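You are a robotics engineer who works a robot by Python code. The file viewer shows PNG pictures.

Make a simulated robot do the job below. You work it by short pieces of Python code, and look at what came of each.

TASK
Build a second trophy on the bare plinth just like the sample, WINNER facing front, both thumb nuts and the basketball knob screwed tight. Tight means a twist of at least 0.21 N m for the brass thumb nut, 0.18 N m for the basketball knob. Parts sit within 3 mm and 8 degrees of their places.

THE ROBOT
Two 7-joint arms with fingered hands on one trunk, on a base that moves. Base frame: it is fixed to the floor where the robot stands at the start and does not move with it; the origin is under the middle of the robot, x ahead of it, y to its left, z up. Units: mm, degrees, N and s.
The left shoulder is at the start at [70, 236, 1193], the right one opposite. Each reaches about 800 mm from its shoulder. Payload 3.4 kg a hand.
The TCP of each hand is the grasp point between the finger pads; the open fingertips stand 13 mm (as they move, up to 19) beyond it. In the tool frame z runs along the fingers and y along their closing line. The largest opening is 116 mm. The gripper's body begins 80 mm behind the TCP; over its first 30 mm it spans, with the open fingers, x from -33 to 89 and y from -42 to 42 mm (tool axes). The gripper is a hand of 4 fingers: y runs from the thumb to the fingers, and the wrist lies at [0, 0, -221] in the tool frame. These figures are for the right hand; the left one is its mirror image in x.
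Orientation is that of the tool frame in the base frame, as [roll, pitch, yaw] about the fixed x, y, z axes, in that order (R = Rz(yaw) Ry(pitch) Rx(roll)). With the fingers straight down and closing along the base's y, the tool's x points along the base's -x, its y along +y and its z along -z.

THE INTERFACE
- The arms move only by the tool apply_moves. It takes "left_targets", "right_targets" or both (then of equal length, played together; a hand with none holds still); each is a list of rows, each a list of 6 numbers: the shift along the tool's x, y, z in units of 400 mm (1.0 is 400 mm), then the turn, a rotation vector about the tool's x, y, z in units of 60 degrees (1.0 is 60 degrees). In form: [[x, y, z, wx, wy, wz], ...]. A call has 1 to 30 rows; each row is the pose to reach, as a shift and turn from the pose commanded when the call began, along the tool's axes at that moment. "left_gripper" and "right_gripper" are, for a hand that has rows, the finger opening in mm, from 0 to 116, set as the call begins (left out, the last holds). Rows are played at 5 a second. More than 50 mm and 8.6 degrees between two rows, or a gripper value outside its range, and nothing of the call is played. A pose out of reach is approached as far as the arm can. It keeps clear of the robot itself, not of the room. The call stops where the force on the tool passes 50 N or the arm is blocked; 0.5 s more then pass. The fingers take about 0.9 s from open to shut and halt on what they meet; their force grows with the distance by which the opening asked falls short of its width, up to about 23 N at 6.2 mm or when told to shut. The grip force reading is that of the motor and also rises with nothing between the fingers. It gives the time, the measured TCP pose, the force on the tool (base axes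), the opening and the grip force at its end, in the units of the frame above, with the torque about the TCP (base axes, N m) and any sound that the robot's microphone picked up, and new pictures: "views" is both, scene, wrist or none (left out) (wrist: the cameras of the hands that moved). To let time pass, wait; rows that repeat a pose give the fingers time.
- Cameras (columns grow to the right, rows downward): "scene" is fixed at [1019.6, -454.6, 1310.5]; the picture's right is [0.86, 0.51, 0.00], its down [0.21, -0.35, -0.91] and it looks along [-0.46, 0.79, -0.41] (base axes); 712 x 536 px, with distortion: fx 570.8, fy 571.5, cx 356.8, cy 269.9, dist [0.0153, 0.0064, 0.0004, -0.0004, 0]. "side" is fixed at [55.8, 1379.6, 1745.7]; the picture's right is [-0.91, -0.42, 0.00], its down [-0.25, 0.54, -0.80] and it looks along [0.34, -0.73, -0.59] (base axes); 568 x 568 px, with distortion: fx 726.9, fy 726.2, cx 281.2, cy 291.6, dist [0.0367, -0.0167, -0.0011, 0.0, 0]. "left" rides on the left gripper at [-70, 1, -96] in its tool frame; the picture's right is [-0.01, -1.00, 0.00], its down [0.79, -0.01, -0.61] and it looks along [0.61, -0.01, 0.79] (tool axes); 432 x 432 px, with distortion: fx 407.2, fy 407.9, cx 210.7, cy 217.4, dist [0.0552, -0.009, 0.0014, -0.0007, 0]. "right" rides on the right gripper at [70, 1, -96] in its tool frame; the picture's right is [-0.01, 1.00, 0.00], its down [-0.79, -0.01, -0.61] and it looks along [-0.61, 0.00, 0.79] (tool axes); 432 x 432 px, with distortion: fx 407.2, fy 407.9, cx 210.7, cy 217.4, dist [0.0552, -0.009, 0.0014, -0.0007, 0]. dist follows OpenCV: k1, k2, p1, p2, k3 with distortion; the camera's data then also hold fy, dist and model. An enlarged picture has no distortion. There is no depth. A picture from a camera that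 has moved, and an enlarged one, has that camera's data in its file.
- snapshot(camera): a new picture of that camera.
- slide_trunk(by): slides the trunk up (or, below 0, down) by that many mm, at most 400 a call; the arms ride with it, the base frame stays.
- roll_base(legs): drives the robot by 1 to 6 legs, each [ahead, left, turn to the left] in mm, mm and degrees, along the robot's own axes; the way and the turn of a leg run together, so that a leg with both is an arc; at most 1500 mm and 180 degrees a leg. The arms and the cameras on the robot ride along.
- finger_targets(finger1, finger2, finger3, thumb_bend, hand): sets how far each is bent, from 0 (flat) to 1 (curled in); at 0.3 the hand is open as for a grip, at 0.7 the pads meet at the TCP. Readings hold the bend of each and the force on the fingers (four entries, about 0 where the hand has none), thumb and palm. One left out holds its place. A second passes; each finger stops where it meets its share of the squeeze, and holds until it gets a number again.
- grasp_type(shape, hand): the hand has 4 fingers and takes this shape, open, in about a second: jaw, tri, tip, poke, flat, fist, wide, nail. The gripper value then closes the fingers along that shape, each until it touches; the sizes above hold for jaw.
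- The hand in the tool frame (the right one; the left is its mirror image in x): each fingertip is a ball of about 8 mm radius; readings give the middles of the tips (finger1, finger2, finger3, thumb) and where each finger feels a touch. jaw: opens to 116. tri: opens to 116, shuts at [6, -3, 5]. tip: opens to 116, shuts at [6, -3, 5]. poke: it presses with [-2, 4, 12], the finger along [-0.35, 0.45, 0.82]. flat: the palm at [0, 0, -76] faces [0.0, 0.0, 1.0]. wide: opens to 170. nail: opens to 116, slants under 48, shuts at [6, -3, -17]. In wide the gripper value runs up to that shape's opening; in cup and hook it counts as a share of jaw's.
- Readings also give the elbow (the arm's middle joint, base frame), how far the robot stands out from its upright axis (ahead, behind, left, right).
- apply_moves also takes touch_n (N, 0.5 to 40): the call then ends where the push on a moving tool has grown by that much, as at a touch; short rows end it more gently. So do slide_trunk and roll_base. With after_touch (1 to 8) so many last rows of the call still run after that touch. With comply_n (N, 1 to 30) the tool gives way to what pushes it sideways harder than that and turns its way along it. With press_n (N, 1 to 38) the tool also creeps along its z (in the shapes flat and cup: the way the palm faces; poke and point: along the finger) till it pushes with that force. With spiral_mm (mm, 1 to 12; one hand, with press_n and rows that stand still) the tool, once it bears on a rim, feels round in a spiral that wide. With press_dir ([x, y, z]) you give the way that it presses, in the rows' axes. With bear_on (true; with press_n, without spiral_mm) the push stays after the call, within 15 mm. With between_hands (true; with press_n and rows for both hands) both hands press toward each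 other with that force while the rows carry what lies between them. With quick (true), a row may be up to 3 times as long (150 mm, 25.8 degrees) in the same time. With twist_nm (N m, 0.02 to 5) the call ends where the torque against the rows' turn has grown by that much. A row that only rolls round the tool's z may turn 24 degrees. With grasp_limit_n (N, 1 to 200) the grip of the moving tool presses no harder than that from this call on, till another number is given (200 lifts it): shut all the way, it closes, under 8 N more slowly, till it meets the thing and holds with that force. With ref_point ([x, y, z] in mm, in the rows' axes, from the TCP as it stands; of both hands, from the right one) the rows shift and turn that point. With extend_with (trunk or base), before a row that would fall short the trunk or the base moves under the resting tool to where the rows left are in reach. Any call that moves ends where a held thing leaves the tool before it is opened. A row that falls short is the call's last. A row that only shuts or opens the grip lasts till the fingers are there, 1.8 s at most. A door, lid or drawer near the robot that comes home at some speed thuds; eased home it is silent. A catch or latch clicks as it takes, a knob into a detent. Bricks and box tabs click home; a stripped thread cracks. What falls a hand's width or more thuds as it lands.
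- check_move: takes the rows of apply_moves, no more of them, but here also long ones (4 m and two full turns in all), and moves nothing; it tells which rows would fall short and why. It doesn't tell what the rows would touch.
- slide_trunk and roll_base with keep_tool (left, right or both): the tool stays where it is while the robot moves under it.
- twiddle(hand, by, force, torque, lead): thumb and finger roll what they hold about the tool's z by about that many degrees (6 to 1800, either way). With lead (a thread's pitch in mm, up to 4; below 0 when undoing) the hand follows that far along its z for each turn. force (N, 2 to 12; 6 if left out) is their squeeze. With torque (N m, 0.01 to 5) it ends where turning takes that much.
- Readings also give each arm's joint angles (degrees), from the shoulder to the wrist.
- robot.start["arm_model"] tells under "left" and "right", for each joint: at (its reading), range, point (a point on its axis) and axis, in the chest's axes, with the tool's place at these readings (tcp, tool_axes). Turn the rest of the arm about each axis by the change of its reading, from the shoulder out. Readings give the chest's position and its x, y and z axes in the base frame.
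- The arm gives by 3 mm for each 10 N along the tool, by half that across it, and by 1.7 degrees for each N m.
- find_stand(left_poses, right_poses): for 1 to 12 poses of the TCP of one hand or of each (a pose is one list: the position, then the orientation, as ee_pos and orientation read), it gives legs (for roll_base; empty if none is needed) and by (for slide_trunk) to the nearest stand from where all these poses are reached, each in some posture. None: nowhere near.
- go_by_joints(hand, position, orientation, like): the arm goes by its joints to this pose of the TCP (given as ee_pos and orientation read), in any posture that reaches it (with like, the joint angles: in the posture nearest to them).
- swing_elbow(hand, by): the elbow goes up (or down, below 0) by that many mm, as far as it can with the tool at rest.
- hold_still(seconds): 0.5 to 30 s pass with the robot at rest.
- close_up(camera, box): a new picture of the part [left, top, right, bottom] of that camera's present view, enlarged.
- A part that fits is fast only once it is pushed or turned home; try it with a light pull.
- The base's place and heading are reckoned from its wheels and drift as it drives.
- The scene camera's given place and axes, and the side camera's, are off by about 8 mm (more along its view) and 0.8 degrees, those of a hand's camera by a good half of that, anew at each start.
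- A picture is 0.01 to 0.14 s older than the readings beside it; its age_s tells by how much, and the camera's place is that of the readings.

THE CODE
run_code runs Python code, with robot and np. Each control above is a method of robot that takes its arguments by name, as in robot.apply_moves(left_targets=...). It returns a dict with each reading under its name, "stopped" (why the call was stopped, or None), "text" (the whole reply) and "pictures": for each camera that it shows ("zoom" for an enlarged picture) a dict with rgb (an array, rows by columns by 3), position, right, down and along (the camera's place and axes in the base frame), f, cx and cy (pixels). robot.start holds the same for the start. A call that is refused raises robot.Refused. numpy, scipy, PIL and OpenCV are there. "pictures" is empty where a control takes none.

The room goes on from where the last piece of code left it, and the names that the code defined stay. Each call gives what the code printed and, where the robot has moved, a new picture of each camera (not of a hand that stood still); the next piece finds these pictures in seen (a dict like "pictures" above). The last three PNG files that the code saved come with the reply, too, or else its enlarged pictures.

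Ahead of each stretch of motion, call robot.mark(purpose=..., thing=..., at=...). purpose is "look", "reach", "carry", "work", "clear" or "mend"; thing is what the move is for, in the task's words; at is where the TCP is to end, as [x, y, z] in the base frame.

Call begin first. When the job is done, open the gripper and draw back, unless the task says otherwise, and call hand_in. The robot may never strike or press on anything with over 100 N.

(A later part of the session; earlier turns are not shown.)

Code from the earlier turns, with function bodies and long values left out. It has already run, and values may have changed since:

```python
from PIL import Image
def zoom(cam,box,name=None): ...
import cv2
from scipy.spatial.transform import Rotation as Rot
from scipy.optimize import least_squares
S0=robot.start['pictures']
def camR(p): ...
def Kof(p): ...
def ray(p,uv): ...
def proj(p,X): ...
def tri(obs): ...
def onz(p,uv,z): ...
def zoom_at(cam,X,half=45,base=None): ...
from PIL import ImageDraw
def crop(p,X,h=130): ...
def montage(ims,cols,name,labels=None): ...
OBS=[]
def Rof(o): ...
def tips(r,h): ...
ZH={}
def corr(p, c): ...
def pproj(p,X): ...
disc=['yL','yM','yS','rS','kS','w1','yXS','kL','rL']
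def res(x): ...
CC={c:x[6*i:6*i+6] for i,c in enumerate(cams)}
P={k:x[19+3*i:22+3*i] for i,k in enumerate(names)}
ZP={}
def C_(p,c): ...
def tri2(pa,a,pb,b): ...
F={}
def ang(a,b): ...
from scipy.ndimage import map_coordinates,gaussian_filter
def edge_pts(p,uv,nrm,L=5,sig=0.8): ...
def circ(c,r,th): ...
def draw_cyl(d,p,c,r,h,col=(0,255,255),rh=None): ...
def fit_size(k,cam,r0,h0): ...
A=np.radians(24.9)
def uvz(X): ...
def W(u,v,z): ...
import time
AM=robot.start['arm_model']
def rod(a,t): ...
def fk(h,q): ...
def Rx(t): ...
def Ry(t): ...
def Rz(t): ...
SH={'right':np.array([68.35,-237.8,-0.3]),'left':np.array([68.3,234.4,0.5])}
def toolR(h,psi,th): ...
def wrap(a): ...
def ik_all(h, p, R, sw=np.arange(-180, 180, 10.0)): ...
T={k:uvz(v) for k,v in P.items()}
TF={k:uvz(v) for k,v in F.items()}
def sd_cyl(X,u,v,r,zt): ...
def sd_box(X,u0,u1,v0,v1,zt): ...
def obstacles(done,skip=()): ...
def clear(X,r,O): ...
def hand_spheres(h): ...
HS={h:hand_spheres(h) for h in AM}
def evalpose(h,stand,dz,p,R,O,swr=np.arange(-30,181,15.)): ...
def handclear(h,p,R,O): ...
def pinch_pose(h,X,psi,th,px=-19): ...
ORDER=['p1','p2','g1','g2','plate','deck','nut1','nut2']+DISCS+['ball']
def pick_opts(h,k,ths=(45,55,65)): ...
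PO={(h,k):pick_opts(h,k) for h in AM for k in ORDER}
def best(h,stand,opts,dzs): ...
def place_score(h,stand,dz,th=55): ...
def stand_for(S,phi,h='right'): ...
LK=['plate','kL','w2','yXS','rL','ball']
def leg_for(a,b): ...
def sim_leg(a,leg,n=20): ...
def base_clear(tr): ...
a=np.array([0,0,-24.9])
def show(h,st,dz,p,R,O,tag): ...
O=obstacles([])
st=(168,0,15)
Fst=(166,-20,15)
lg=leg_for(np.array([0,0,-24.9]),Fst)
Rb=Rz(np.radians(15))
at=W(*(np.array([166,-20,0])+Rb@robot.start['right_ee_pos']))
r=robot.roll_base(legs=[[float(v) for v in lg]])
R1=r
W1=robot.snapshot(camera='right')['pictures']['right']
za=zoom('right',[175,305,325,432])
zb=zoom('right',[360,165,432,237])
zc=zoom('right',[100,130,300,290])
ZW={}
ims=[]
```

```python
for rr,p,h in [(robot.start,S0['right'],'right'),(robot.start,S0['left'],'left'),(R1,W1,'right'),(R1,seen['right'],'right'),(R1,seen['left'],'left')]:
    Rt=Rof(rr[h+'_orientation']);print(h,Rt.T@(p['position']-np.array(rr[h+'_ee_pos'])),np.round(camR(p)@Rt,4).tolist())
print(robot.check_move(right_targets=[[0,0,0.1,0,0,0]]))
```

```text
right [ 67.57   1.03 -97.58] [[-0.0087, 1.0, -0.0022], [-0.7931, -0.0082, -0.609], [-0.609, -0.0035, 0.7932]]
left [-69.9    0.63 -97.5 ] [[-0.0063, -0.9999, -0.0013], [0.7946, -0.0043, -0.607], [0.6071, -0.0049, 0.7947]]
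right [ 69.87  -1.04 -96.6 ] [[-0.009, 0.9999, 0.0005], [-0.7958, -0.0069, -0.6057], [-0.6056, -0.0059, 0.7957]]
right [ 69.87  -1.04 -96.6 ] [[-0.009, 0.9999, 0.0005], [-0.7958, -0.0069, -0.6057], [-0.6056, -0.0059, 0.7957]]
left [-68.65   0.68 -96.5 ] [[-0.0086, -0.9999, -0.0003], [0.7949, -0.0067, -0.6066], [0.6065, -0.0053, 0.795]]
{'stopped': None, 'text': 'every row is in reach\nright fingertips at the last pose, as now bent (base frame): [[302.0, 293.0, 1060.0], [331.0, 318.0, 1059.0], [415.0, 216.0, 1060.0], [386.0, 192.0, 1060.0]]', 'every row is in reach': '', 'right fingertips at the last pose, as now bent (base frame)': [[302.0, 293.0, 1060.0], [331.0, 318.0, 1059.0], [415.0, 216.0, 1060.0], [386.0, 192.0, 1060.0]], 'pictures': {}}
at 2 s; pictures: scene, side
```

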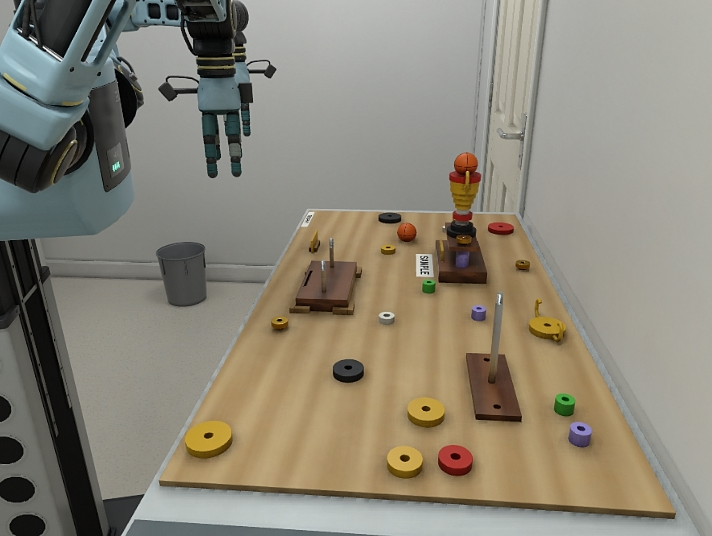

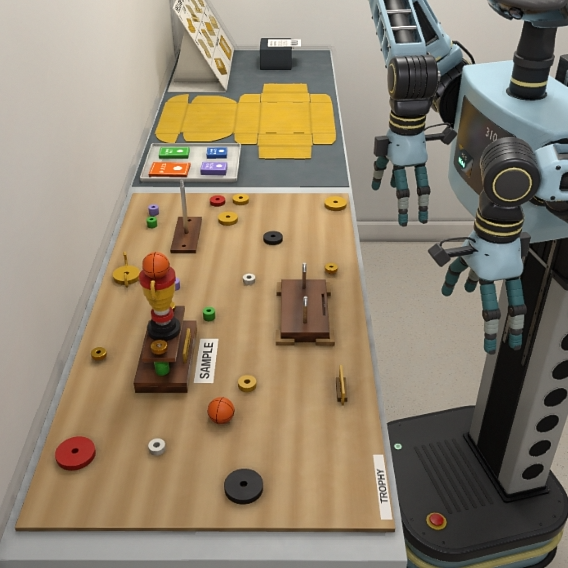

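```python
RA=Rz(-A)   # base -> table
CAMN={'right':(np.array([70,1,-96.]),np.array([[-0.0089,1,-0.0005],[-0.7947,-0.0073,-0.6069],[-0.6069,-0.005,0.7947]])),
      'left':(np.array([-70,1,-96.]),np.array([[-0.0078,-1,-0.0005],[0.7947,-0.0058,-0.6069],[0.6069,-0.005,0.7947]]))}
CAMN={h:(p,Rot.from_matrix(R).as_matrix()) for h,(p,R) in CAMN.items()}
FIXN={c:(RA@S0[c]['position'],Rot.from_matrix(camR(S0[c])@RA.T).as_matrix()) for c in('scene','side')}
def rv(d): return Rot.from_rotvec(np.radians(d)).as_matrix()
def lg_(R): return np.degrees(Rot.from_matrix(R).as_rotvec())
def intr(p): return (p['f'],p['cx'],p['cy'])
def nrm(p,uv):
    if p.get('dist') is not None: return cv2.undistortPoints(np.array([[uv]],float),Kof(p),np.array(p['dist'],float))[0,0]
    return np.array([(uv[0]-p['cx'])/p['f'],(uv[1]-p['cy'])/p['f']])
def read_pose(r,h,pic=None):
    p=RA@np.array(r[h+'_ee_pos']);R=RA@Rof(r[h+'_orientation'])
    if pic is not None:
        R2=Rot.from_matrix(RA@camR(pic).T@CAMN[h][1]).as_matrix();R=rv(lg_(R2@R.T)*0.5)@R
        p=0.6*p+0.4*(RA@pic['position']-R@CAMN[h][0])
    return p,R
class BA: pass
B=BA();B.v={};B.obs=[];B.pose={};B.lm={};B.extra=[]
for c in('scene','side'): B.v[c]=CC[c].copy()
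B.v['right']=CC['right'].copy();B.v['left']=np.zeros(6);B.v['zd']=np.array([869.3])
B.stand={0:np.zeros(2),1:np.array([166,-20.])};B.v['d',1]=np.zeros(4)
def drift(k,p,R,v=None):
    if k==0: return p,R
    d=(v or B.v)['d',k];c=np.append(B.stand[k],0);Q=Rz(np.radians(d[2]));return Q@(p-c)+c+[d[0],d[1],d[3]],Q@R
def undrift(k,p,R):
    d=B.v['d',k];c=np.append(B.stand[k],0);Q=Rz(-np.radians(d[2]));return Q@(p-c-[d[0],d[1],d[3]])+c,Q@R
def add_pose(name,h,k,p,R,sp=0.7,sr=0.12): B.pose[name]=(h,k,p,R,sp,sr);B.v['p',name]=np.zeros(6)
def get_pose(name,v=None):
    v=v or B.v;h,k,p,R,_,_=B.pose[name];e=v['p',name];p,R=drift(k,p,R,v);return p+e[:3],rv(e[3:])@R
def cam_fixed(c,v=None):
    e=(v or B.v)[c];p,R=FIXN[c];return p+R.T@e[:3],rv(e[3:])@R
def cam_tool(h,v=None):
    e=(v or B.v)[h];p,R=CAMN[h];return p+R.T@e[:3],rv(e[3:])@R
def cam_at(h,p,R,v=None):
    pc,Rc=cam_tool(h,v);return p+R@pc,Rc@R.T
def add_obs(cam,what,pic,uv,sig=1.0): B.obs.append((cam,what,nrm(pic,uv),pic['f']/sig))
def add_lm(k,X): B.v['l',k]=np.array(X,float)
for k in T: add_lm(k,T[k])
for k in TF: add_lm(k,TF[k])
add_pose('r0','right',0,*read_pose(robot.start,'right',S0['right']));add_pose('l0','left',0,*read_pose(robot.start,'left',S0['left']))
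add_pose('r1','right',1,*read_pose(R1,'right',W1));add_pose('l1','left',1,*read_pose(R1,'left',seen['left'] if 'left' in seen else None))
for k,c,p,uv in OBS: add_obs(c if c!='right' else 'r0',k,p,uv,0.6 if c!='right' else 1.0)
for key,L in [('pl',[('sR',(318.5,197),(280,51)),('sL',(369,63.5),(287,256))]),('dk',[('rod',(339.5,31),(251,73)),('hR',(326,457.5),(298,315)),('hL',(287.5,281.5),(264,470.5))])]:
    for k,a_,b_ in L: add_obs('scene',k,ZP[key,'scene'],a_,0.7);add_obs('side',k,ZP[key,'side'],b_,0.7)
for k,uv in dict(nut1=(171,206.5),w1=(179.5,208),p1=(181.5,208.5),g1=(182,210),yXS=(185.5,213),w2=(197,212),sR=(178,213),sL=(179,214)).items(): add_obs('r1',k,ZW[k],uv,1.0)
TIP={'right':np.array([[19,66,5],[-19,66,5],[-19,-66,5],[19,-66,5.]])};TIP['left']=TIP['right']*[-1,1,1]
for nm,h,cam,key,L in [('l0','left','scene',('left','scene'),{0:(487,347),1:(416,340),2:(194,398),3:(268,408)}),('l0','left','side',('left','side'),{0:(174,429),1:(291,458),2:(408,251)}),
  ('r0','right','scene',('right','scene'),{0:(504,337),1:(584,351),2:(191,457),3:(110,439)}),('r0','right','side',('right','side'),{0:(303,410),1:(204,390)}),
  ('l1','left','scene',('left','scene',1),{3:(380.5,399)}),('l1','left','side',('left','side',1),{0:(356,492),1:(475,472),2:(263,207),3:(155,225)}),
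  ('r1','right','scene',('right','scene',1),{2:(393,433),3:(271,439)}),('r1','right','side',('right','side',1),{0:(420,411),1:(325,424),2:(196,257)})]:
    for i,uv in L.items(): add_obs(cam,(nm,TIP[h][i]),ZH[key],uv,2.0)
def ba_res(v):
    out=[];cams={c:cam_fixed(c,v) for c in FIXN};poses={n:get_pose(n,v) for n in B.pose}
    for n,(h,k,p,R,sp,sr) in B.pose.items():
        cams[n]=cam_at(h,*poses[n],v);e=v['p',n];out+=[e[:3]/sp,e[3:]/sr]
    for cam,what,xy,w in B.obs:
        X=v['l',what] if isinstance(what,str) else poses[what[0]][0]+poses[what[0]][1]@(what[1] if not isinstance(what[1],str) else v['l',what[1]])
        p,R=cams[cam];Y=R@(X-p);out.append((Y[:2]/Y[2]-xy)*w)
    for c in FIXN: out+=[v[c][:3]/8,v[c][3:]/0.8]
    for h in CAMN: out+=[v[h][:3]/4,v[h][3:]/0.45]
    for k in B.stand:
        if k: out.append(v['d',k]/[15,15,1.5,0.2])
    out.append(np.array([(v['l',k][2]-v['zd'][0])/0.25 for k in disc+['w2','hand']]+[(v['l','p1'][2]-v['l','g1'][2])/0.2]))
    for f in B.extra: out.append(np.atleast_1d(f(v)))
    return np.concatenate(out)
def ba_solve(free=None,show=True):
    used=set(('l',o[1]) for o in B.obs if isinstance(o[1],str))|set(('l',o[1][1]) for o in B.obs if not isinstance(o[1],str) and isinstance(o[1][1],str))
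    keys=[k for k in B.v if (k[0]!='l' or k=='left' or k in used)] if free is None else free
    ix=np.cumsum([0]+[len(B.v[k]) for k in keys])
    def un(x):
        v=dict(B.v)
        for i,k in enumerate(keys): v[k]=x[ix[i]:ix[i+1]]
        return v
    s=least_squares(lambda x:ba_res(un(x)),np.concatenate([B.v[k] for k in keys]),loss='soft_l1',f_scale=2,max_nfev=15,x_scale='jac')
    B.v=un(s.x);sd=np.sqrt(np.diag(np.linalg.pinv(s.jac.T@s.jac)));B.sd={k:sd[ix[i]:ix[i+1]] for i,k in enumerate(keys)}
    if show:
        print('cost',round(s.cost,1),'n',len(s.fun),len(s.x),'max',np.abs(s.fun).max().round(1))
        for k in keys:
            if k[0]!='l' or k=='left': print(k,B.v[k],B.sd[k])
t0=time.time();ba_solve();print(time.time()-t0)
def LM(k): return B.v['l',k].copy()
for k in list(T)+['sR','sL','rod','hR','hL']: print(k,LM(k),end='; ')
```

```text
cost 18.4 n 226 122 max 1.7
scene [ 3.8  -1.03 -7.4  -0.85 -0.09 -0.52] [2.17 0.82 1.86 0.03 0.11 0.06]
side [ 1.35 -0.79  4.46  0.03  0.29  0.1 ] [2.51 1.   2.8  0.03 0.1  0.08]
right [-2.03 -0.19  6.94 -0.06  0.43  0.3 ] [0.72 0.5  0.49 0.1  0.11 0.11]
left [-0.  0. -0. -0. -0.  0.] [4.   4.   4.   0.45 0.45 0.45]
zd [869.69] [0.68]
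('d', 1) [-1.7   0.04  0.3  -0.06] [0.93 1.15 0.14 0.2 ]
('p', 'r0') [-0.2  -0.3   0.74 -0.03  0.03 -0.03] [0.6  0.64 0.47 0.09 0.09 0.1 ]
('p', 'l0') [ 0.19  0.38  0.03 -0.04  0.02  0.02] [0.6  0.64 0.46 0.11 0.12 0.11]
('p', 'r1') [-0.25  0.02 -0.36  0.02 -0.01  0.03] [0.62 0.62 0.46 0.09 0.09 0.11]
('p', 'l1') [ 0.25 -0.02 -0.36  0.01 -0.01  0.01] [0.62 0.62 0.53 0.11 0.12 0.11]
1.4828288555145264
yL [ 511.34 -323.83  869.71]; yM [ 767.49 -252.51  869.77]; yS [ 742.23 -343.66  869.69]; rS [ 798.54 -336.07  869.64]; kS [ 660.33 -167.54  869.72]; w1 [707.57  -7.35 869.53]; g1 [779.86 114.97 876.65]; g2 [ 942.31 -227.75  876.71]; p2 [ 946.65 -284.27  876.67]; nut1 [535.16 -42.78 872.77]; nut2 [969.55 232.3  872.94]; yXS [697.45 304.83 869.65]; ball [736.56 382.27 877.57]; kL [692.69 524.15 869.7 ]; rL [957.9  461.49 869.74]; hand [964.66 -20.42 869.69]; p1 [860.39  15.6  876.67]; w2 [833.08 448.82 869.78]; sR [594.98  48.05 941.73]; sL [594.81 157.87 941.52]; rod [ 857.08 -184.17 1000.85]; hR [ 856.83 -238.96  867.64]; hL [ 857.01 -128.67  867.56];
at 2 s; pictures: none, as the robot has not moved
```

```python
STAND=1;LAST=R1;DONE=[];GRIP={'right':116,'left':116}
CMD={h:B.pose[h[0]+'1'][2:4] for h in AM}
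LOW={'right':np.array([-19,0,5.]),'left':np.array([19,0,5.])};UP={h:LOW[h]*[-1,1,1] for h in AM}
def pose_of(h,s,ref):
    R=Rz(np.radians(s[3]))@Rx(np.radians(s[5] if len(s)>5 else 0))@toolR(h,0,s[4]);return np.array(s[:3],float)-R@ref,R
def state_of(h,p,R,ref):
    e=Rot.from_matrix(R@toolR(h,0,0).T).as_euler('ZXY',degrees=True);return np.concatenate([p+R@ref,[e[0],-e[2],e[1]]])
def cur(h,ref=None): return state_of(h,*drift(STAND,*CMD[h]),LOW[h] if ref is None else ref)
def meas(h,r=None,ref=None): return state_of(h,*drift(STAND,*read_pose(r or LAST,h)),LOW[h] if ref is None else ref)
def chest(r=None):
    r=r or LAST;return drift(STAND,RA@np.array(r['chest position']),RA@Rz(np.radians(r['robot x, y, heading'][2])))
def finger_spheres(w):
    y=w/2+8;L=[]
    for x in(-19,19):
        for s in(-1,1): L+=[(x,s*y,5,8),(x,s*y,-7,8.5),(x,s*(y*.9+6),-19,9),(x,s*(y*.55+22),-37,11),(x,s*(y*.28+25),-56,11),(x,s*27,-72,11)]
    return np.array(L,float)
for h in AM:
    s=1 if h=='right' else -1;L=hand_spheres(h).tolist();L=[l for l in L if abs(l[0])!=38]+[(-s*42,0,-102,14),(-s*42,0,-118,14)];HS[h]=np.array(L)
def hclear(h,p,R,O,w):
    S=np.concatenate([HS[h],finger_spheres(w)]);d=clear(p+S[:,:3]@R.T,S[:,3],O);i=np.unravel_index(d.argmin(),d.shape);return d.min(),list(O)[i[1]],S[i[0],:3]
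def plan(h,wps,ref=None,win=2.0,s0=None):
    # wps: (u,v,z,psi,theta[,rho]), speed in mm per row
    ref=LOW[h] if ref is None else ref;S=[cur(h,ref) if s0 is None else np.array(s0,float)];t=[0]
    for s,vm in wps:
        s=np.array(list(s)+[0]*(6-len(s)),float)
        if len(S)==1: S[0][3]=s[3]+wrap(S[0][3]-s[3])
        (pa,Ra),(pb,Rb_)=pose_of(h,S[-1],ref),pose_of(h,s,ref);dd=s-S[-1]
        ang_=np.linalg.norm(dd[3:]);dist=np.linalg.norm(dd[:3])+np.radians(ang_)*np.linalg.norm(ref)
        t.append(t[-1]+max(dist/vm,ang_/8.2,1e-3));S.append(s)
    S=np.array(S);n=int(np.ceil(t[-1]+win-0.15));k=(t[-1]+win)/n;k=min(k,1.03)
    out=[]
    for i in range(1,n+1):
        tt=np.linspace(i*k-win,i*k,21) if i<n else np.array([t[-1]]);out.append([np.interp(tt,t,S[:,j]).mean() for j in range(6)])
    return [pose_of(h,s,ref) for s in out]
def rows_for(h,poses):
    p0,R0_=CMD[h];rows=[]
    for p,R in poses:
        p,R=undrift(STAND,p,R);rows.append([float(v) for v in np.concatenate([R0_.T@(p-p0)/400,lg_(R0_.T@R)/60])])
    return rows
def arm_track(h,poses,q0=None):
    c,Rb_=chest();q=np.array(LAST[h+'_joint angles'] if q0 is None else q0);out=[]
    for p,R in poses:
        r=ik_all(h,Rb_.T@(p-c),Rb_.T@R,np.arange(-60,200,3.))
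        if r is None: out.append(None);continue
        Q,el,w,S,mg,D=r;cost=((Q-q)**2).sum(1)+1e3*np.maximum(5-mg,0).sum(1);i=cost.argmin();q=Q[i]
        out.append((q,c+Rb_@SH[h],c+Rb_@el[i],c+Rb_@w,S[i],mg[i].min(),D))
    return out
def audit(h,poses,w=None,skip=(),q0=None):
    O=obstacles(DONE,skip);w=GRIP[h] if w is None else w;hc=[hclear(h,p,R,O,w) for p,R in poses];O2={k:v for k,v in O.items() if k not in('table','plinth')}
    hc2=[hclear(h,p,R,O2,w) for p,R in poses];i=int(np.argmin([x[0] for x in hc]));j=int(np.argmin([x[0] for x in hc2]))
    print('rows',len(poses),'hand: %.1f %s row %d |'%(hc[i][0],hc[i][1],i),'%.1f %s row %d'%(hc2[j][0],hc2[j][1],j),hc2[j][2])
    tr=arm_track(h,poses,q0)
    if any(x is None for x in tr): print('  model: out of reach at',[i for i,x in enumerate(tr) if x is None]);tr=[x for x in tr if x is not None]
    t=np.linspace(0,1,6)[:,None];ac=[clear(np.concatenate([x[1]+(x[2]-x[1])*t,x[2]+(x[3]-x[2])*t]),52,O).min() for x in tr]
    if tr: print('  arm clear %.0f, joint margin %.0f, D %.0f..%.0f, end q'%(min(ac),min(x[5] for x in tr),min(x[6] for x in tr),max(x[6] for x in tr)),np.round(tr[-1][0]),'sw',tr[-1][4])
def brief(r,h):
    print('t',r['time_s'],'stopped:',r['stopped'],'| meas',meas(h,r),'| meas-cmd',(meas(h,r)-cur(h)),'\n  F',RA@np.array(r[h+'_wrist_force']),'Tq',RA@np.array(r[h+'_ft_torque']),'w',r[h+'_width'],'gf',r[h+'_grasp_force'],'ff',r[h+'_finger forces'],'\n  q',r[h+'_joint angles'],'elbow',RA@np.array(r[h+'_elbow']),'chest z',r['chest position'][2])
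    known=('time_s','left_','right_','trunk travel','robot x','stands out','chest ')
    for l in r['text'].split('\n'):
        if not l.startswith(known): print('  >',l)
def run(h,poses,grip=None,quiet=False,check=True,**kw):
    global LAST
    for a_ in range(0,len(poses),30):
        ps=poses[a_:a_+30];rows=rows_for(h,ps)
        if check:
            c=robot.check_move(**{h+'_targets':rows})
            if not c['text'].startswith('every row is in reach'): print(c['text']);raise RuntimeError('not in reach')
        args={h+'_targets':rows};args.update(kw)
        if grip is not None: args[h+'_gripper']=float(grip);GRIP[h]=grip
        r=robot.apply_moves(**args);LAST=r
        if r['stopped'] or any(k in kw for k in('press_n','comply_n')): CMD[h]=read_pose(r,h)
        else: CMD[h]=undrift(STAND,*ps[-1])
        if not quiet or r['stopped']: brief(r,h)
        if r['stopped']: break
    return r
def mark(purpose,thing,h,s,ref=None):
    p,R=undrift(STAND,*pose_of(h,s,LOW[h] if ref is None else ref));robot.mark(purpose=purpose,thing=thing,at=[round(float(v),1) for v in RA.T@p])
def joints_to(h,s,like,ref=None):
    global LAST
    p,R=undrift(STAND,*pose_of(h,s,LOW[h] if ref is None else ref))
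    r=robot.go_by_joints(hand=h,position=[float(v) for v in RA.T@p],orientation=[float(v) for v in Rot.from_matrix(RA.T@R).as_euler('xyz',degrees=True)],like=[float(v) for v in like])
    LAST=r;CMD[h]=(p,R);brief(r,h);return r
def ik_list(h,s,ref=None,sw=(60,75,90,105)):
    c,Rb_=chest();p,R=pose_of(h,s,LOW[h] if ref is None else ref);Q,el,w,S,mg,D=ik_all(h,Rb_.T@(p-c),Rb_.T@R,np.array(sw,float))
    return [(S[i],np.round(Q[i]),round(mg[i].min())) for i in range(len(Q)) if mg[i].min()>0]
def joint_path(h,q1,n=20):
    c,Rb_=chest();q0=np.array(LAST[h+'_joint angles']);out=[]
    for t in np.linspace(0,1,n+1):
        p,R,pp,_=fk(h,q0+(np.array(q1)-q0)*t);out.append((c+Rb_@p,Rb_@R))
    return out
T.update({k:LM(k) for k in T});ZT=859.1
pre=[T['p1'][0]-12,T['p1'][1]-10,ZT+10.5+55,40,45]
for x_ in ik_list('right',pre): print(x_)
q1=[x_ for x_ in ik_list('right',pre,sw=(80,)) if x_[1][5]<0][0][1]
jp=joint_path('right',q1)
for p,R in jp[::2]: print(state_of('right',p,R,LOW['right']),hclear('right',p,R,obstacles([]),116)[:2])
print(cam_tool('right'))
```

```text
(np.float64(60.0), array([ 55.,  34., -54.,  81.,  50., -54., 103.]), 57)
(np.float64(75.0), array([ 66.,  39., -71.,  81.,  57., -47., 110.]), 62)
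(np.float64(90.0), array([ 79.,  40., -91.,  81.,  64., -39., 117.]), 55)
(np.float64(105.0), array([  92.,   38., -110.,   81.,   71.,  -30.,  123.]), 37)
(np.float64(60.0), array([  55.,   34.,  -54.,   81., -130.,   54.,  -77.]), 34)
(np.float64(75.0), array([  66.,   39.,  -71.,   81., -123.,   47.,  -70.]), 41)
(np.float64(90.0), array([  79.,   40.,  -91.,   81., -116.,   39.,  -63.]), 48)
(np.float64(105.0), array([  92.,   38., -110.,   81., -109.,   30.,  -57.]), 37)
[ 446.75   84.06 1100.05 -165.07   -0.07   -0.1 ] (np.float64(197.03108736706866), 'sR')
[ 407.02  145.1  1118.23 -167.28   12.71  -19.21] (np.float64(224.94229972217798), 'sR')
[ 394.42  200.99 1162.41 -178.23   27.06  -36.83] (np.float64(258.33033917089296), 'sL')
[ 418.69  245.01 1216.75  158.89   48.04  -49.13] (np.float64(286.78452283601246), 'sL')
[ 480.18  271.2  1262.33  126.52   73.99  -51.34] (np.float64(302.02031363730634), 'sL')
[ 569.53  275.37 1282.21   98.83   90.97  -43.92] (np.float64(268.2548680815117), 'scol')
[ 670.12  255.97 1265.75   80.16   94.73  -32.63] (np.float64(210.9400385293771), 'scol')
[ 762.32  214.46 1211.27   66.72   89.26  -21.53] (np.float64(139.0563020844621), 'scol')
[ 828.46  155.24 1126.01   56.05   77.8   -12.33] (np.float64(50.87650728558677), 'scol')
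[ 857.02   84.82 1023.88   47.38   62.43   -5.24] (np.float64(44.352807601050905), 'shand')
[844.9   10.63 921.55  40.56  44.79   0.45] (np.float64(53.93343462820587), 'table')
(array([ 65.95,  -1.06, -90.37]), array([[-0.01,  1.  ,  0.01],
       [-0.8 , -0.  , -0.61],
       [-0.61, -0.01,  0.8 ]]))
at 2 s; pictures: none, as the robot has not moved
```

```python
q1=[x_ for x_ in ik_list('right',pre,sw=(85,)) if x_[1][5]>0][0][1];print(q1)
jp=joint_path('right',q1)
for p,R in jp[::2]: print(state_of('right',p,R,LOW['right']),hclear('right',p,R,obstacles([]),116)[:2])
print(cur('right'),cur('left'))
s0=cur('right');s0[3]+=360
ps=plan('right',[((s0[0]+1,s0[1],s0[2],s0[3],0),45),((pre[0]-60,pre[1]-20,pre[2]+90,pre[3]+25,40),45),(pre,30)])
audit('right',ps);print(robot.check_move(right_targets=rows_for('right',ps))['text'])
```

```text
[  75.   40.  -84.   81. -118.   41.  -66.]
[ 446.75   84.06 1100.05 -165.07   -0.07   -0.1 ] (np.float64(197.03108736706866), 'sR')
[ 470.44  123.95 1108.72 -140.03   -5.45   -6.43] (np.float64(171.98120641586), 'sR')
[ 498.1   156.13 1118.47 -116.18  -14.97   -6.91] (np.float64(165.68557488271202), 'sR')
[ 531.46  178.31 1125.59  -95.17  -23.91   -0.23] (np.float64(161.69152448880428), 'sL')
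[ 571.14  189.36 1126.29  -77.57  -28.33   11.87] (np.float64(162.41887789160603), 'sL')
[ 616.62  188.89 1117.6   -61.01  -25.85   26.13] (np.float64(126.3174743012483), 'sL')
[ 666.34  176.68 1097.99  -40.85  -13.95   38.39] (np.float64(92.23270682740988), 'scol')
[ 717.94  152.45 1067.51  -14.31    7.82   43.  ] (np.float64(62.27603014498436), 'scol')
[ 768.37  115.91 1027.76   11.13   29.8    36.02] (np.float64(51.37208568840849), 'shand')
[814.22  67.25 981.57  28.24  42.49  20.11] (np.float64(61.78692003503586), 'shand')
[852.14   7.65 932.47  40.27  46.07  -0.14] (np.float64(58.86319965363994), 'handles')
[ 448.85   87.25 1099.84 -164.91    0.05    0.13] [ 338.13  408.17 1102.53   15.22    0.01   -0.09]
rows 23 hand: 57.5 table row 22 | 58.7 handles row 22 [-19.  66.   5.]
  arm clear 125, joint margin -28, D 370..476, end q [ 110.   28. -140.   81.   83.  -14.  133.] sw 132.0
right hand would fall short: row 9, 10, 11, 12, 13, 14, 15, 16, 17, 18, 19, 20, 21, 22, 23 (row 9: joint 3, 7 at its end (1 is at the shoulder); short by 22.0 mm and 9.0 degrees; another posture of the arm reaches the last pose; with extend_with the robot looks for a place from which the rows are in reach)
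right fingertips at the last pose, as now bent (base frame): [[841.0, 355.0, 951.0], [830.0, 331.0, 924.0], [710.0, 388.0, 924.0], [722.0, 412.0, 951.0]]
at 2 s; pictures: scene, side
```

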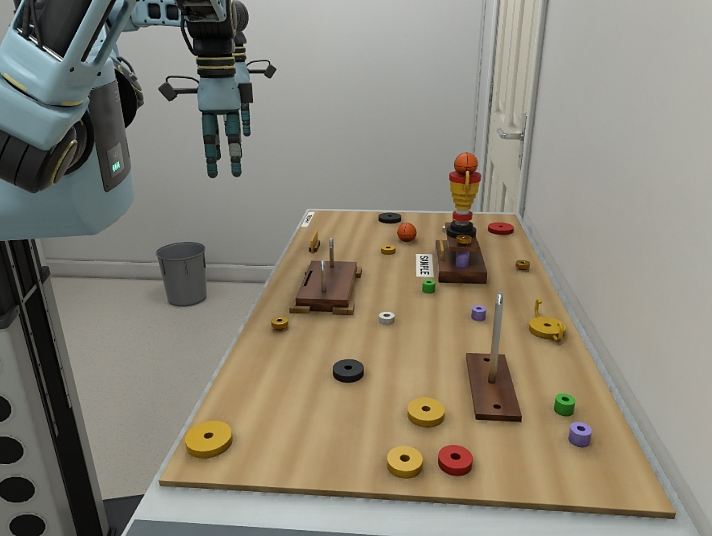

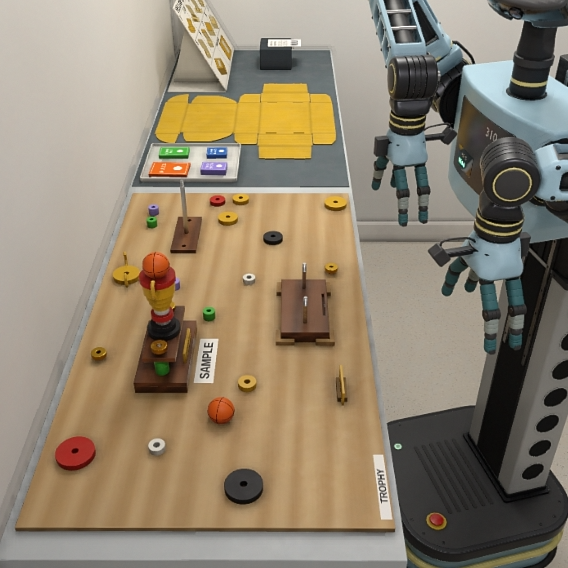

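```python
s0=cur('right')
ps=plan('right',[((s0[0]+1,s0[1],s0[2],s0[3],0),45),((pre[0]-110,pre[1]-10,pre[2]+100,-10,10),45),(pre,30)])
audit('right',ps);print(robot.check_move(right_targets=rows_for('right',ps))['text'])
pre=[T['p1'][0]-30,T['p1'][1]-28,ZT+10.5+55,40,45]
q1=[x_ for x_ in ik_list('right',pre,sw=(80,)) if x_[1][5]>0][0][1];print(q1)
jp=joint_path('right',q1,40);print(min((hclear('right',p,R,obstacles([]),116)[:2] for p,R in jp)))
for p,R in jp[::4]: print(state_of('right',p,R,LOW['right']),hclear('right',p,R,obstacles([]),116)[:2])
```

```text
rows 29 hand: 57.5 table row 28 | 58.7 handles row 28 [-19.  66.   5.]
  arm clear 125, joint margin 6, D 368..485, end q [ 105.   32. -131.   81. -101.   19.  -50.] sw 123.0
right hand would fall short: row 25, 26, 27, 28, 29 (row 25: joint 3, 7 at its end (1 is at the shoulder); short by 4.0 mm and 102.0 degrees; another posture of the arm reaches the last pose; with extend_with the robot looks for a place from which the rows are in reach)
right fingertips at the last pose, as now bent (base frame): [[841.0, 355.0, 951.0], [830.0, 331.0, 924.0], [710.0, 388.0, 924.0], [722.0, 412.0, 951.0]]
[  68.   45.  -76.   88. -122.   45.  -66.]
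(np.float64(59.370495083825176), 'table')
[ 446.75   84.06 1100.05 -165.07   -0.07   -0.1 ] (np.float64(197.03108736706866), 'sR')
[ 466.22  121.9  1107.72 -139.23   -5.1    -6.56] (np.float64(172.34247201959434), 'sR')
[ 489.98  152.5  1116.94 -114.75  -14.65   -7.39] (np.float64(165.46892047985634), 'sR')
[ 520.22  173.32 1123.9   -93.3   -23.94   -0.94] (np.float64(159.76305684976617), 'sL')
[ 557.76  183.07 1124.55  -75.66  -28.81   11.17] (np.float64(167.5663549647084), 'sL')
[ 602.02  181.18 1115.63  -59.5   -26.77   25.64] (np.float64(127.01940207081566), 'sL')
[ 651.19  167.24 1095.38  -40.06  -15.26   38.26] (np.float64(106.4636831523142), 'scol')
[ 702.54  140.7  1063.86  -14.11    6.44   43.32] (np.float64(78.63650339129983), 'scol')
[ 752.61  101.05 1022.87   11.11   28.78   36.58] (np.float64(70.10906613535032), 'shand')
[797.63  48.3  975.71  27.91  41.69  20.59] (np.float64(72.93488020128953), 'p1')
[834.06 -16.26 926.56  39.58  45.18   0.08] (np.float64(59.370495083825176), 'table')
at 2 s; pictures: scene, side
```

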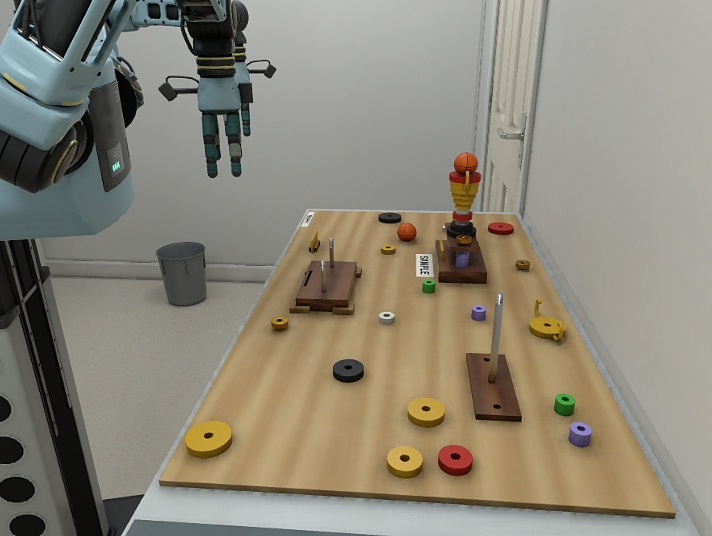

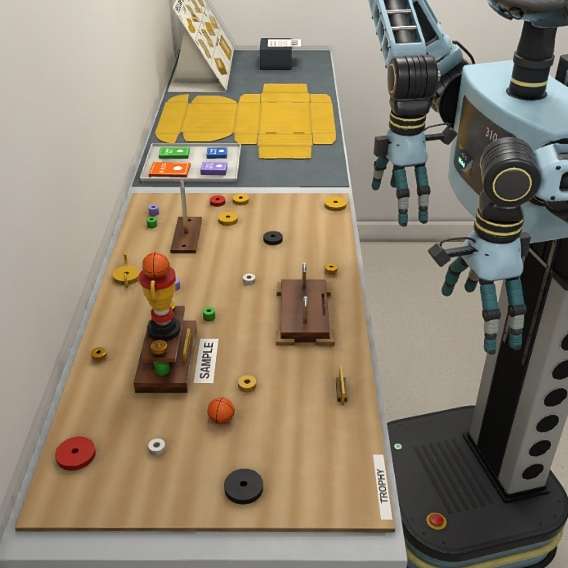

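```python
mark('reach','purple spacer','right',[T['p1'][0],T['p1'][1],ZT+10.5,40,45])
r=joints_to('right',pre,q1)
```

```text
t 6.8 stopped: None | meas [831.94 -12.67 925.57  40.2   45.     0.  ] | meas-cmd [ 1.55 -0.26  0.97  0.2   0.    0.  ] 
  F [0.31 0.19 0.  ] Tq [ 0.03 -0.   -0.05] w 115.9 gf 0.0 ff [0.0, 0.0, 0.0, 0.1, 0.0, 0.0] 
  q [67.4, 45.8, -75.5, 89.9, -122.8, 45.6, -65.2] elbow [ 529.23 -350.95 1119.9 ] chest z 1190.9
at 7 s; pictures: scene, right, side
```

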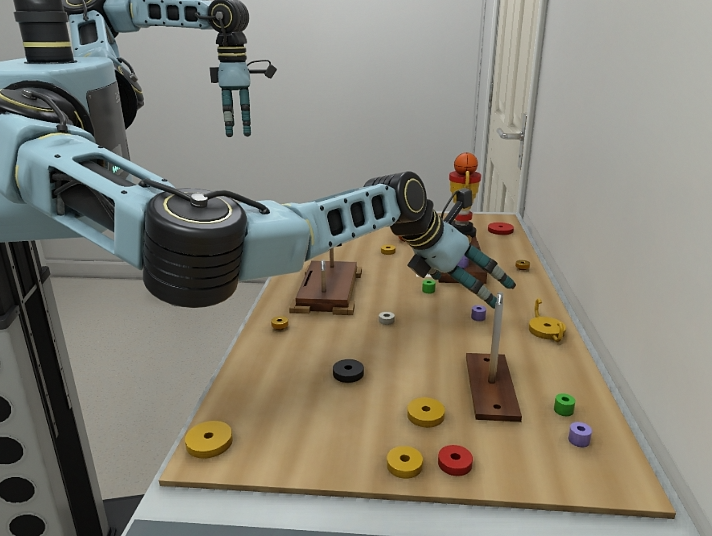

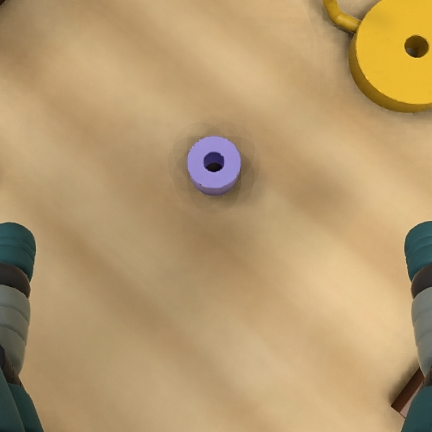

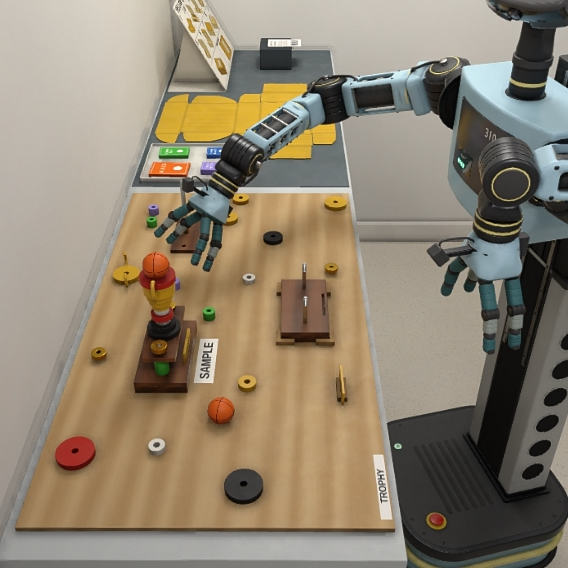

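```python
def cproj(cam,pic,X):
    Y=(np.array(X,float)-cam[0])@cam[1].T
    return np.stack([pic['cx']+pic['f']*Y[...,0]/Y[...,2],pic['cy']+pic['f']*Y[...,1]/Y[...,2]],-1)
def cray(cam,pic,uv):
    x=nrm(pic,uv);d=cam[1].T@np.array([x[0],x[1],1]);return cam[0],d/np.linalg.norm(d)
def con_z(cam,pic,uv,z): o,d=cray(cam,pic,uv);return o+d*(z-o[2])/d[2]
def look(name,cam,X,half_mm):
    b=S0[name];Y=cam[1]@(np.array(X,float)-cam[0]);u,v=cv2.projectPoints(Y[None],np.zeros(3),np.zeros(3),Kof(b),np.array(b['dist'],float))[0][0,0]
    H,W_=b['rgb'].shape[:2];hh=min(max(half_mm*b['f']/Y[2],H/12),H/2);hw=hh*W_/H
    u=min(max(u,hw),W_-hw);v=min(max(v,hh),H-hh)
    return zoom(name,[float(u-hw),float(v-hh),float(u+hw),float(v+hh)])
def grad(pic,sig=1.0):
    g=gaussian_filter(pic['rgb'].astype(np.float32),(sig,sig,0));return np.gradient(g,axis=1),np.gradient(g,axis=0)
TH=np.linspace(0,2*np.pi,72,endpoint=False)
def ring_pts(cam,pic,X,radii,Rn=np.eye(3),th=TH):
    uv=[];n=[]
    for r in radii:
        a_=cproj(cam,pic,X+circ([0,0,0],r,th)@Rn.T);b_=cproj(cam,pic,X+circ([0,0,0],r,th+1e-3)@Rn.T);t=b_-a_;t/=np.linalg.norm(t,axis=1)[:,None]
        uv.append(a_);n.append(np.stack([t[:,1],-t[:,0]],1))
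    return np.concatenate(uv),np.concatenate(n)
def fit_ring(cam,pic,X,radii,search=5.,Rn=np.eye(3),scale=True):
    X=np.array(X,float);uv,n=ring_pts(cam,pic,X,radii,Rn);c=cproj(cam,pic,X);ppm=pic['f']/(cam[1][2]@(X-cam[0]))
    sig=max(1.0,0.22*ppm);gx,gy=grad(pic,sig);H,W_=gx.shape[:2];st=max(1,int(sig));L=int(search*ppm);d=np.arange(-L,L+1,st);best_=(-1,)
    for s in((0.95,0.975,1,1.025,1.05) if scale else (1,)):
        q=np.round(c+(uv-c)*s).astype(int);xs=np.clip(q[:,0][None,:]+d[:,None],0,W_-1);ys=np.clip(q[:,1][None,:]+d[:,None],0,H-1)
        Y_,X_=ys[:,None,:],xs[None,:,:]
        g=np.linalg.norm(gx[Y_,X_]*n[:,0,None]+gy[Y_,X_]*n[:,1,None],axis=-1);sc_=np.sqrt(np.minimum(g,40/sig)).mean(-1)
        i,j=np.unravel_index(sc_.argmax(),sc_.shape)
        if sc_[i,j]>best_[0]: best_=(sc_[i,j],d[j],d[i],s)
    k=len(TH);x=np.array([best_[1],best_[2]]+[best_[3]]*len(radii),float);pic['_g']=gaussian_filter(pic['rgb'].astype(float),(0.9,0.9,0))
    def model(x): return c+x[:2]+(uv-c)*np.repeat(x[2:],k)[:,None]
    for L in(max(3,0.7*ppm),max(2.5,0.4*ppm),max(2,0.3*ppm)):
        e,w=edge_pts(pic,model(x),n,L);w=np.minimum(w/8,1)*(w>2)
        s=least_squares(lambda x:np.concatenate([((model(x)-e)*n).sum(1)*w,(x[2:]-1)*3]),x,loss='cauchy',f_scale=0.7);x=s.x
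    rr=((model(x)-e)*n).sum(1);ok=(np.abs(rr)<1.0)&(w>0)
    return dict(uv=c+x[:2],shift=x[:2]/ppm,radii=np.array(radii)*x[2:],ok=ok.reshape(len(radii),-1).mean(1),pts=model(x),ppm=ppm)
def overlay(pic,pts=(),marks=(),col=(0,255,255)):
    im=Image.fromarray(pic['rgb']);d=ImageDraw.Draw(im)
    for u,v in pts: d.ellipse([u-.6,v-.6,u+.6,v+.6],fill=col)
    for u,v in marks: d.line([u-5,v,u+5,v],fill=(255,0,0));d.line([u,v-5,u,v+5],fill=(255,0,0))
    return im
NP=[0]
def new_pose(h,wcmd=True):
    NP[0]+=1;nm='%s_%d'%(h[0],NP[0]);pic=robot.snapshot(camera=h)['pictures'][h];p,R=read_pose(LAST,h,pic);add_pose(nm,h,STAND,p,R,0.6,0.1);return nm,pic
nm,pic=new_pose('right');cam=cam_at('right',*get_pose(nm));ims=[]
for k,radii in [('p1',[11.8,4.6]),('hand',[5.5])]:
    z=look('right',cam,T[k],18);f=fit_ring(cam,z,T[k],radii);print(k,f['shift'],f['radii'],f['ok'],con_z(cam,z,f['uv'],T[k][2])-T[k]);ims.append(overlay(z,f['pts'],[f['uv']]));add_obs(nm,k,z,f['uv'],1.5)
pt,Rt=get_pose(nm)
for i in(1,2):
    X=pt+Rt@TIP['right'][i];z=look('right',cam,X,15);u,v=cproj(cam,z,X);rr=8*z['f']/np.linalg.norm(X-cam[0]);ims.append(overlay(z,[(u+rr*np.cos(t),v+rr*np.sin(t)) for t in TH],[(u,v)]))
montage(ims,4,'z1.png')
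ims=[];ZF={}
for c in('scene','side'):
    cf=cam_fixed(c);z=look(c,cf,pt,90);ZF[c]=z;pts=[]
    for i in range(4):
        X=pt+Rt@TIP['right'][i];u,v=cproj(cf,z,X);rr=8*z['f']/(cf[1][2]@(X-cf[0]));pts+=[(u+rr*np.cos(t),v+rr*np.sin(t)) for t in TH[::3]];print(c,i,round(u,1),round(v,1),round(rr,1))
    ims.append(overlay(z,pts,col=(255,0,0)))
montage(ims,2,'z2.png')
```

```text
p1 [ 0.82 -0.83] [11.95  4.47] [0.94 0.97] [ 1.18 -0.08  0.  ]
hand [ 0.73 -0.87] [5.43] [1.] [ 1.21 -0.    0.  ]
scene 0 546.5 296.9 25.1
scene 1 480.6 394.6 25.2
scene 2 198.3 258.0 22.6
scene 3 258.4 170.9 22.5
side 0 132.4 196.0 23.4
side 1 206.2 235.4 22.9
side 2 423.9 400.0 24.2
side 3 350.4 361.8 24.7
at 7 s; pictures: z1.png, z2.png
```

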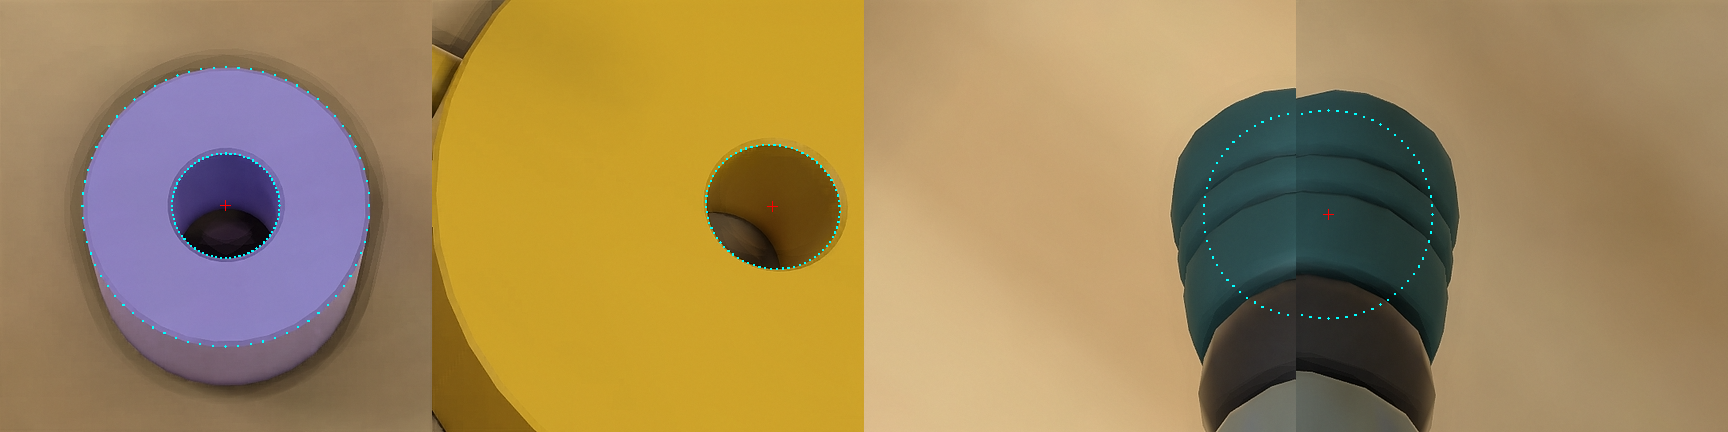

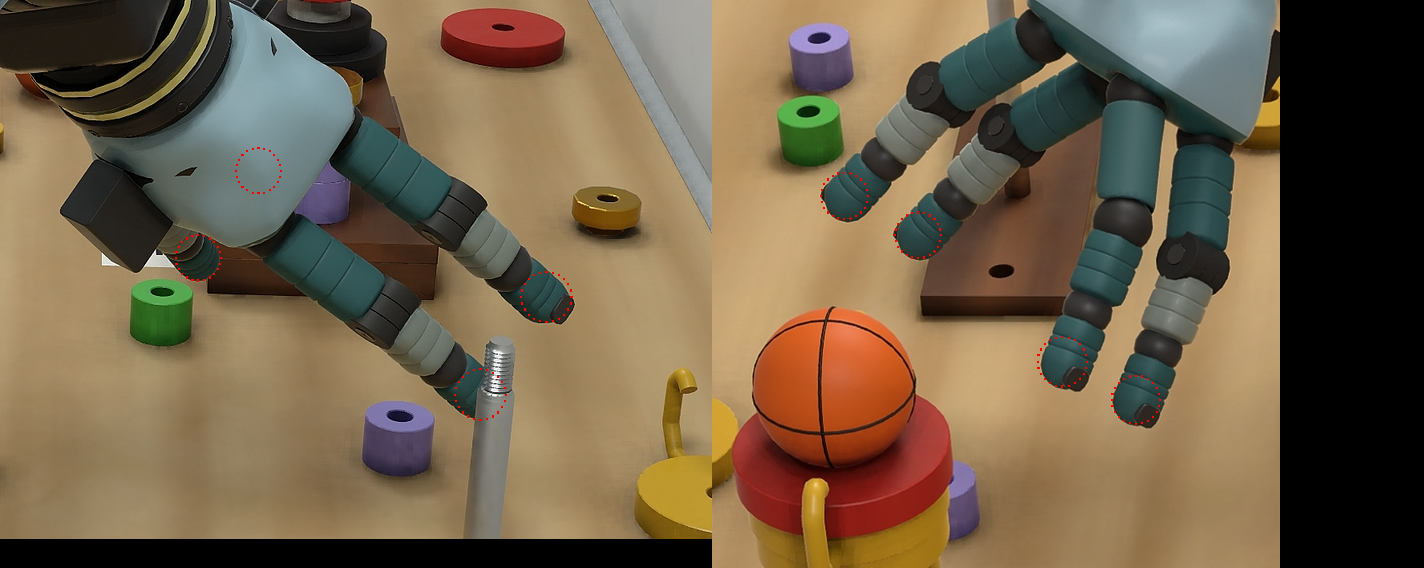

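```python
for c,i,uv in [('scene',0,(547,299)),('scene',2,(197,259)),('side',0,(135,197)),('side',1,(208,235)),('side',2,(425,403)),('side',3,(353,364))]: add_obs(c,(nm,TIP['right'][i]),ZF[c],uv,2.0)
ba_solve(show=False);print(B.v['right'],B.v['d',1],B.v['zd'],B.v['p',nm]);T.update({k:LM(k) for k in T});ZT=B.v['zd'][0]-10.6
true=state_of('right',*get_pose(nm),LOW['right']);err=true-cur('right');print('true-cmd',err,T['p1'],ZT)
g=[T['p1'][0]-err[0],T['p1'][1]-err[1],ZT+11,40,45]
ps=plan('right',[((g[0]-3,g[1]-2.5,g[2]+22,40,45),22),(g,12)]);audit('right',ps,w=46,skip=['p1'])
```

```text
[-2.53  0.06  6.77 -0.06  0.4   0.32] [-2.01  0.36  0.27 -0.07] [869.9] [-0.14  0.05 -0.24 -0.02 -0.01 -0.01]
true-cmd [ 0.79 -0.12  0.3   0.17 -0.02  0.03] [860.6   15.64 876.87] 859.2976573755126
rows 6 hand: 3.0 table row 5 | 43.1 hand row 5 [19. 31.  5.]
  arm clear 100, joint margin 41, D 457..502, end q [  65.   34.  -77.   72. -123.   39.  -71.] sw 78.0
at 7 s; pictures: none, as the robot has not moved
```

```python
r=run('right',ps,grip=46)
def measure_part(h,X,radii,half=18,search=4,name='z1.png'):
    nm,pic=new_pose(h);cam=cam_at(h,*get_pose(nm));z=look(h,cam,X,half);f=fit_ring(cam,z,X,radii,search);overlay(z,f['pts'],[f['uv']]).save(name)
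    Xo=con_z(cam,z,f['uv'],X[2]);pt,Rt=get_pose(nm);print('radii',f['radii'],f['ok'],'seen',Xo,'pinch',pt+Rt@LOW[h],'part-pinch',Xo-(pt+Rt@LOW[h]));return nm,z,f,Xo
nm,z,f,Xo=measure_part('right',T['p1'],[11.95,4.47])
look('scene',cam_fixed('scene'),T['p1'],40)['rgb'].shape
Image.fromarray(look('scene',cam_fixed('scene'),T['p1'],40)['rgb']).save('z2.png')
```

```text
t 8.6 stopped: None | meas [859.52  22.32 882.06  39.79  45.63   1.68] | meas-cmd [-0.29  6.57 11.76 -0.21  0.63  1.68] 
  F [ 3.26  7.75 21.4 ] Tq [ 0.67  0.57 -0.31] w 38.1 gf 0.1 ff [0.1, 0.0, 23.3, 0.0, 0.1, 0.0] 
  q [65.4, 34.8, -76.4, 73.0, -120.9, 38.6, -70.7] elbow [ 542.55 -302.56 1098.8 ] chest z 1191.9
  > right joints allow a turn about the tool's z of: [280.0, -140.0]
radii [11.7   4.45] [0.04 0.01] seen [858.    12.   876.87] pinch [859.1   22.29 882.58] part-pinch [ -1.09 -10.29  -5.71]
at 9 s; pictures: scene, right, side, z1.png, z2.png
```

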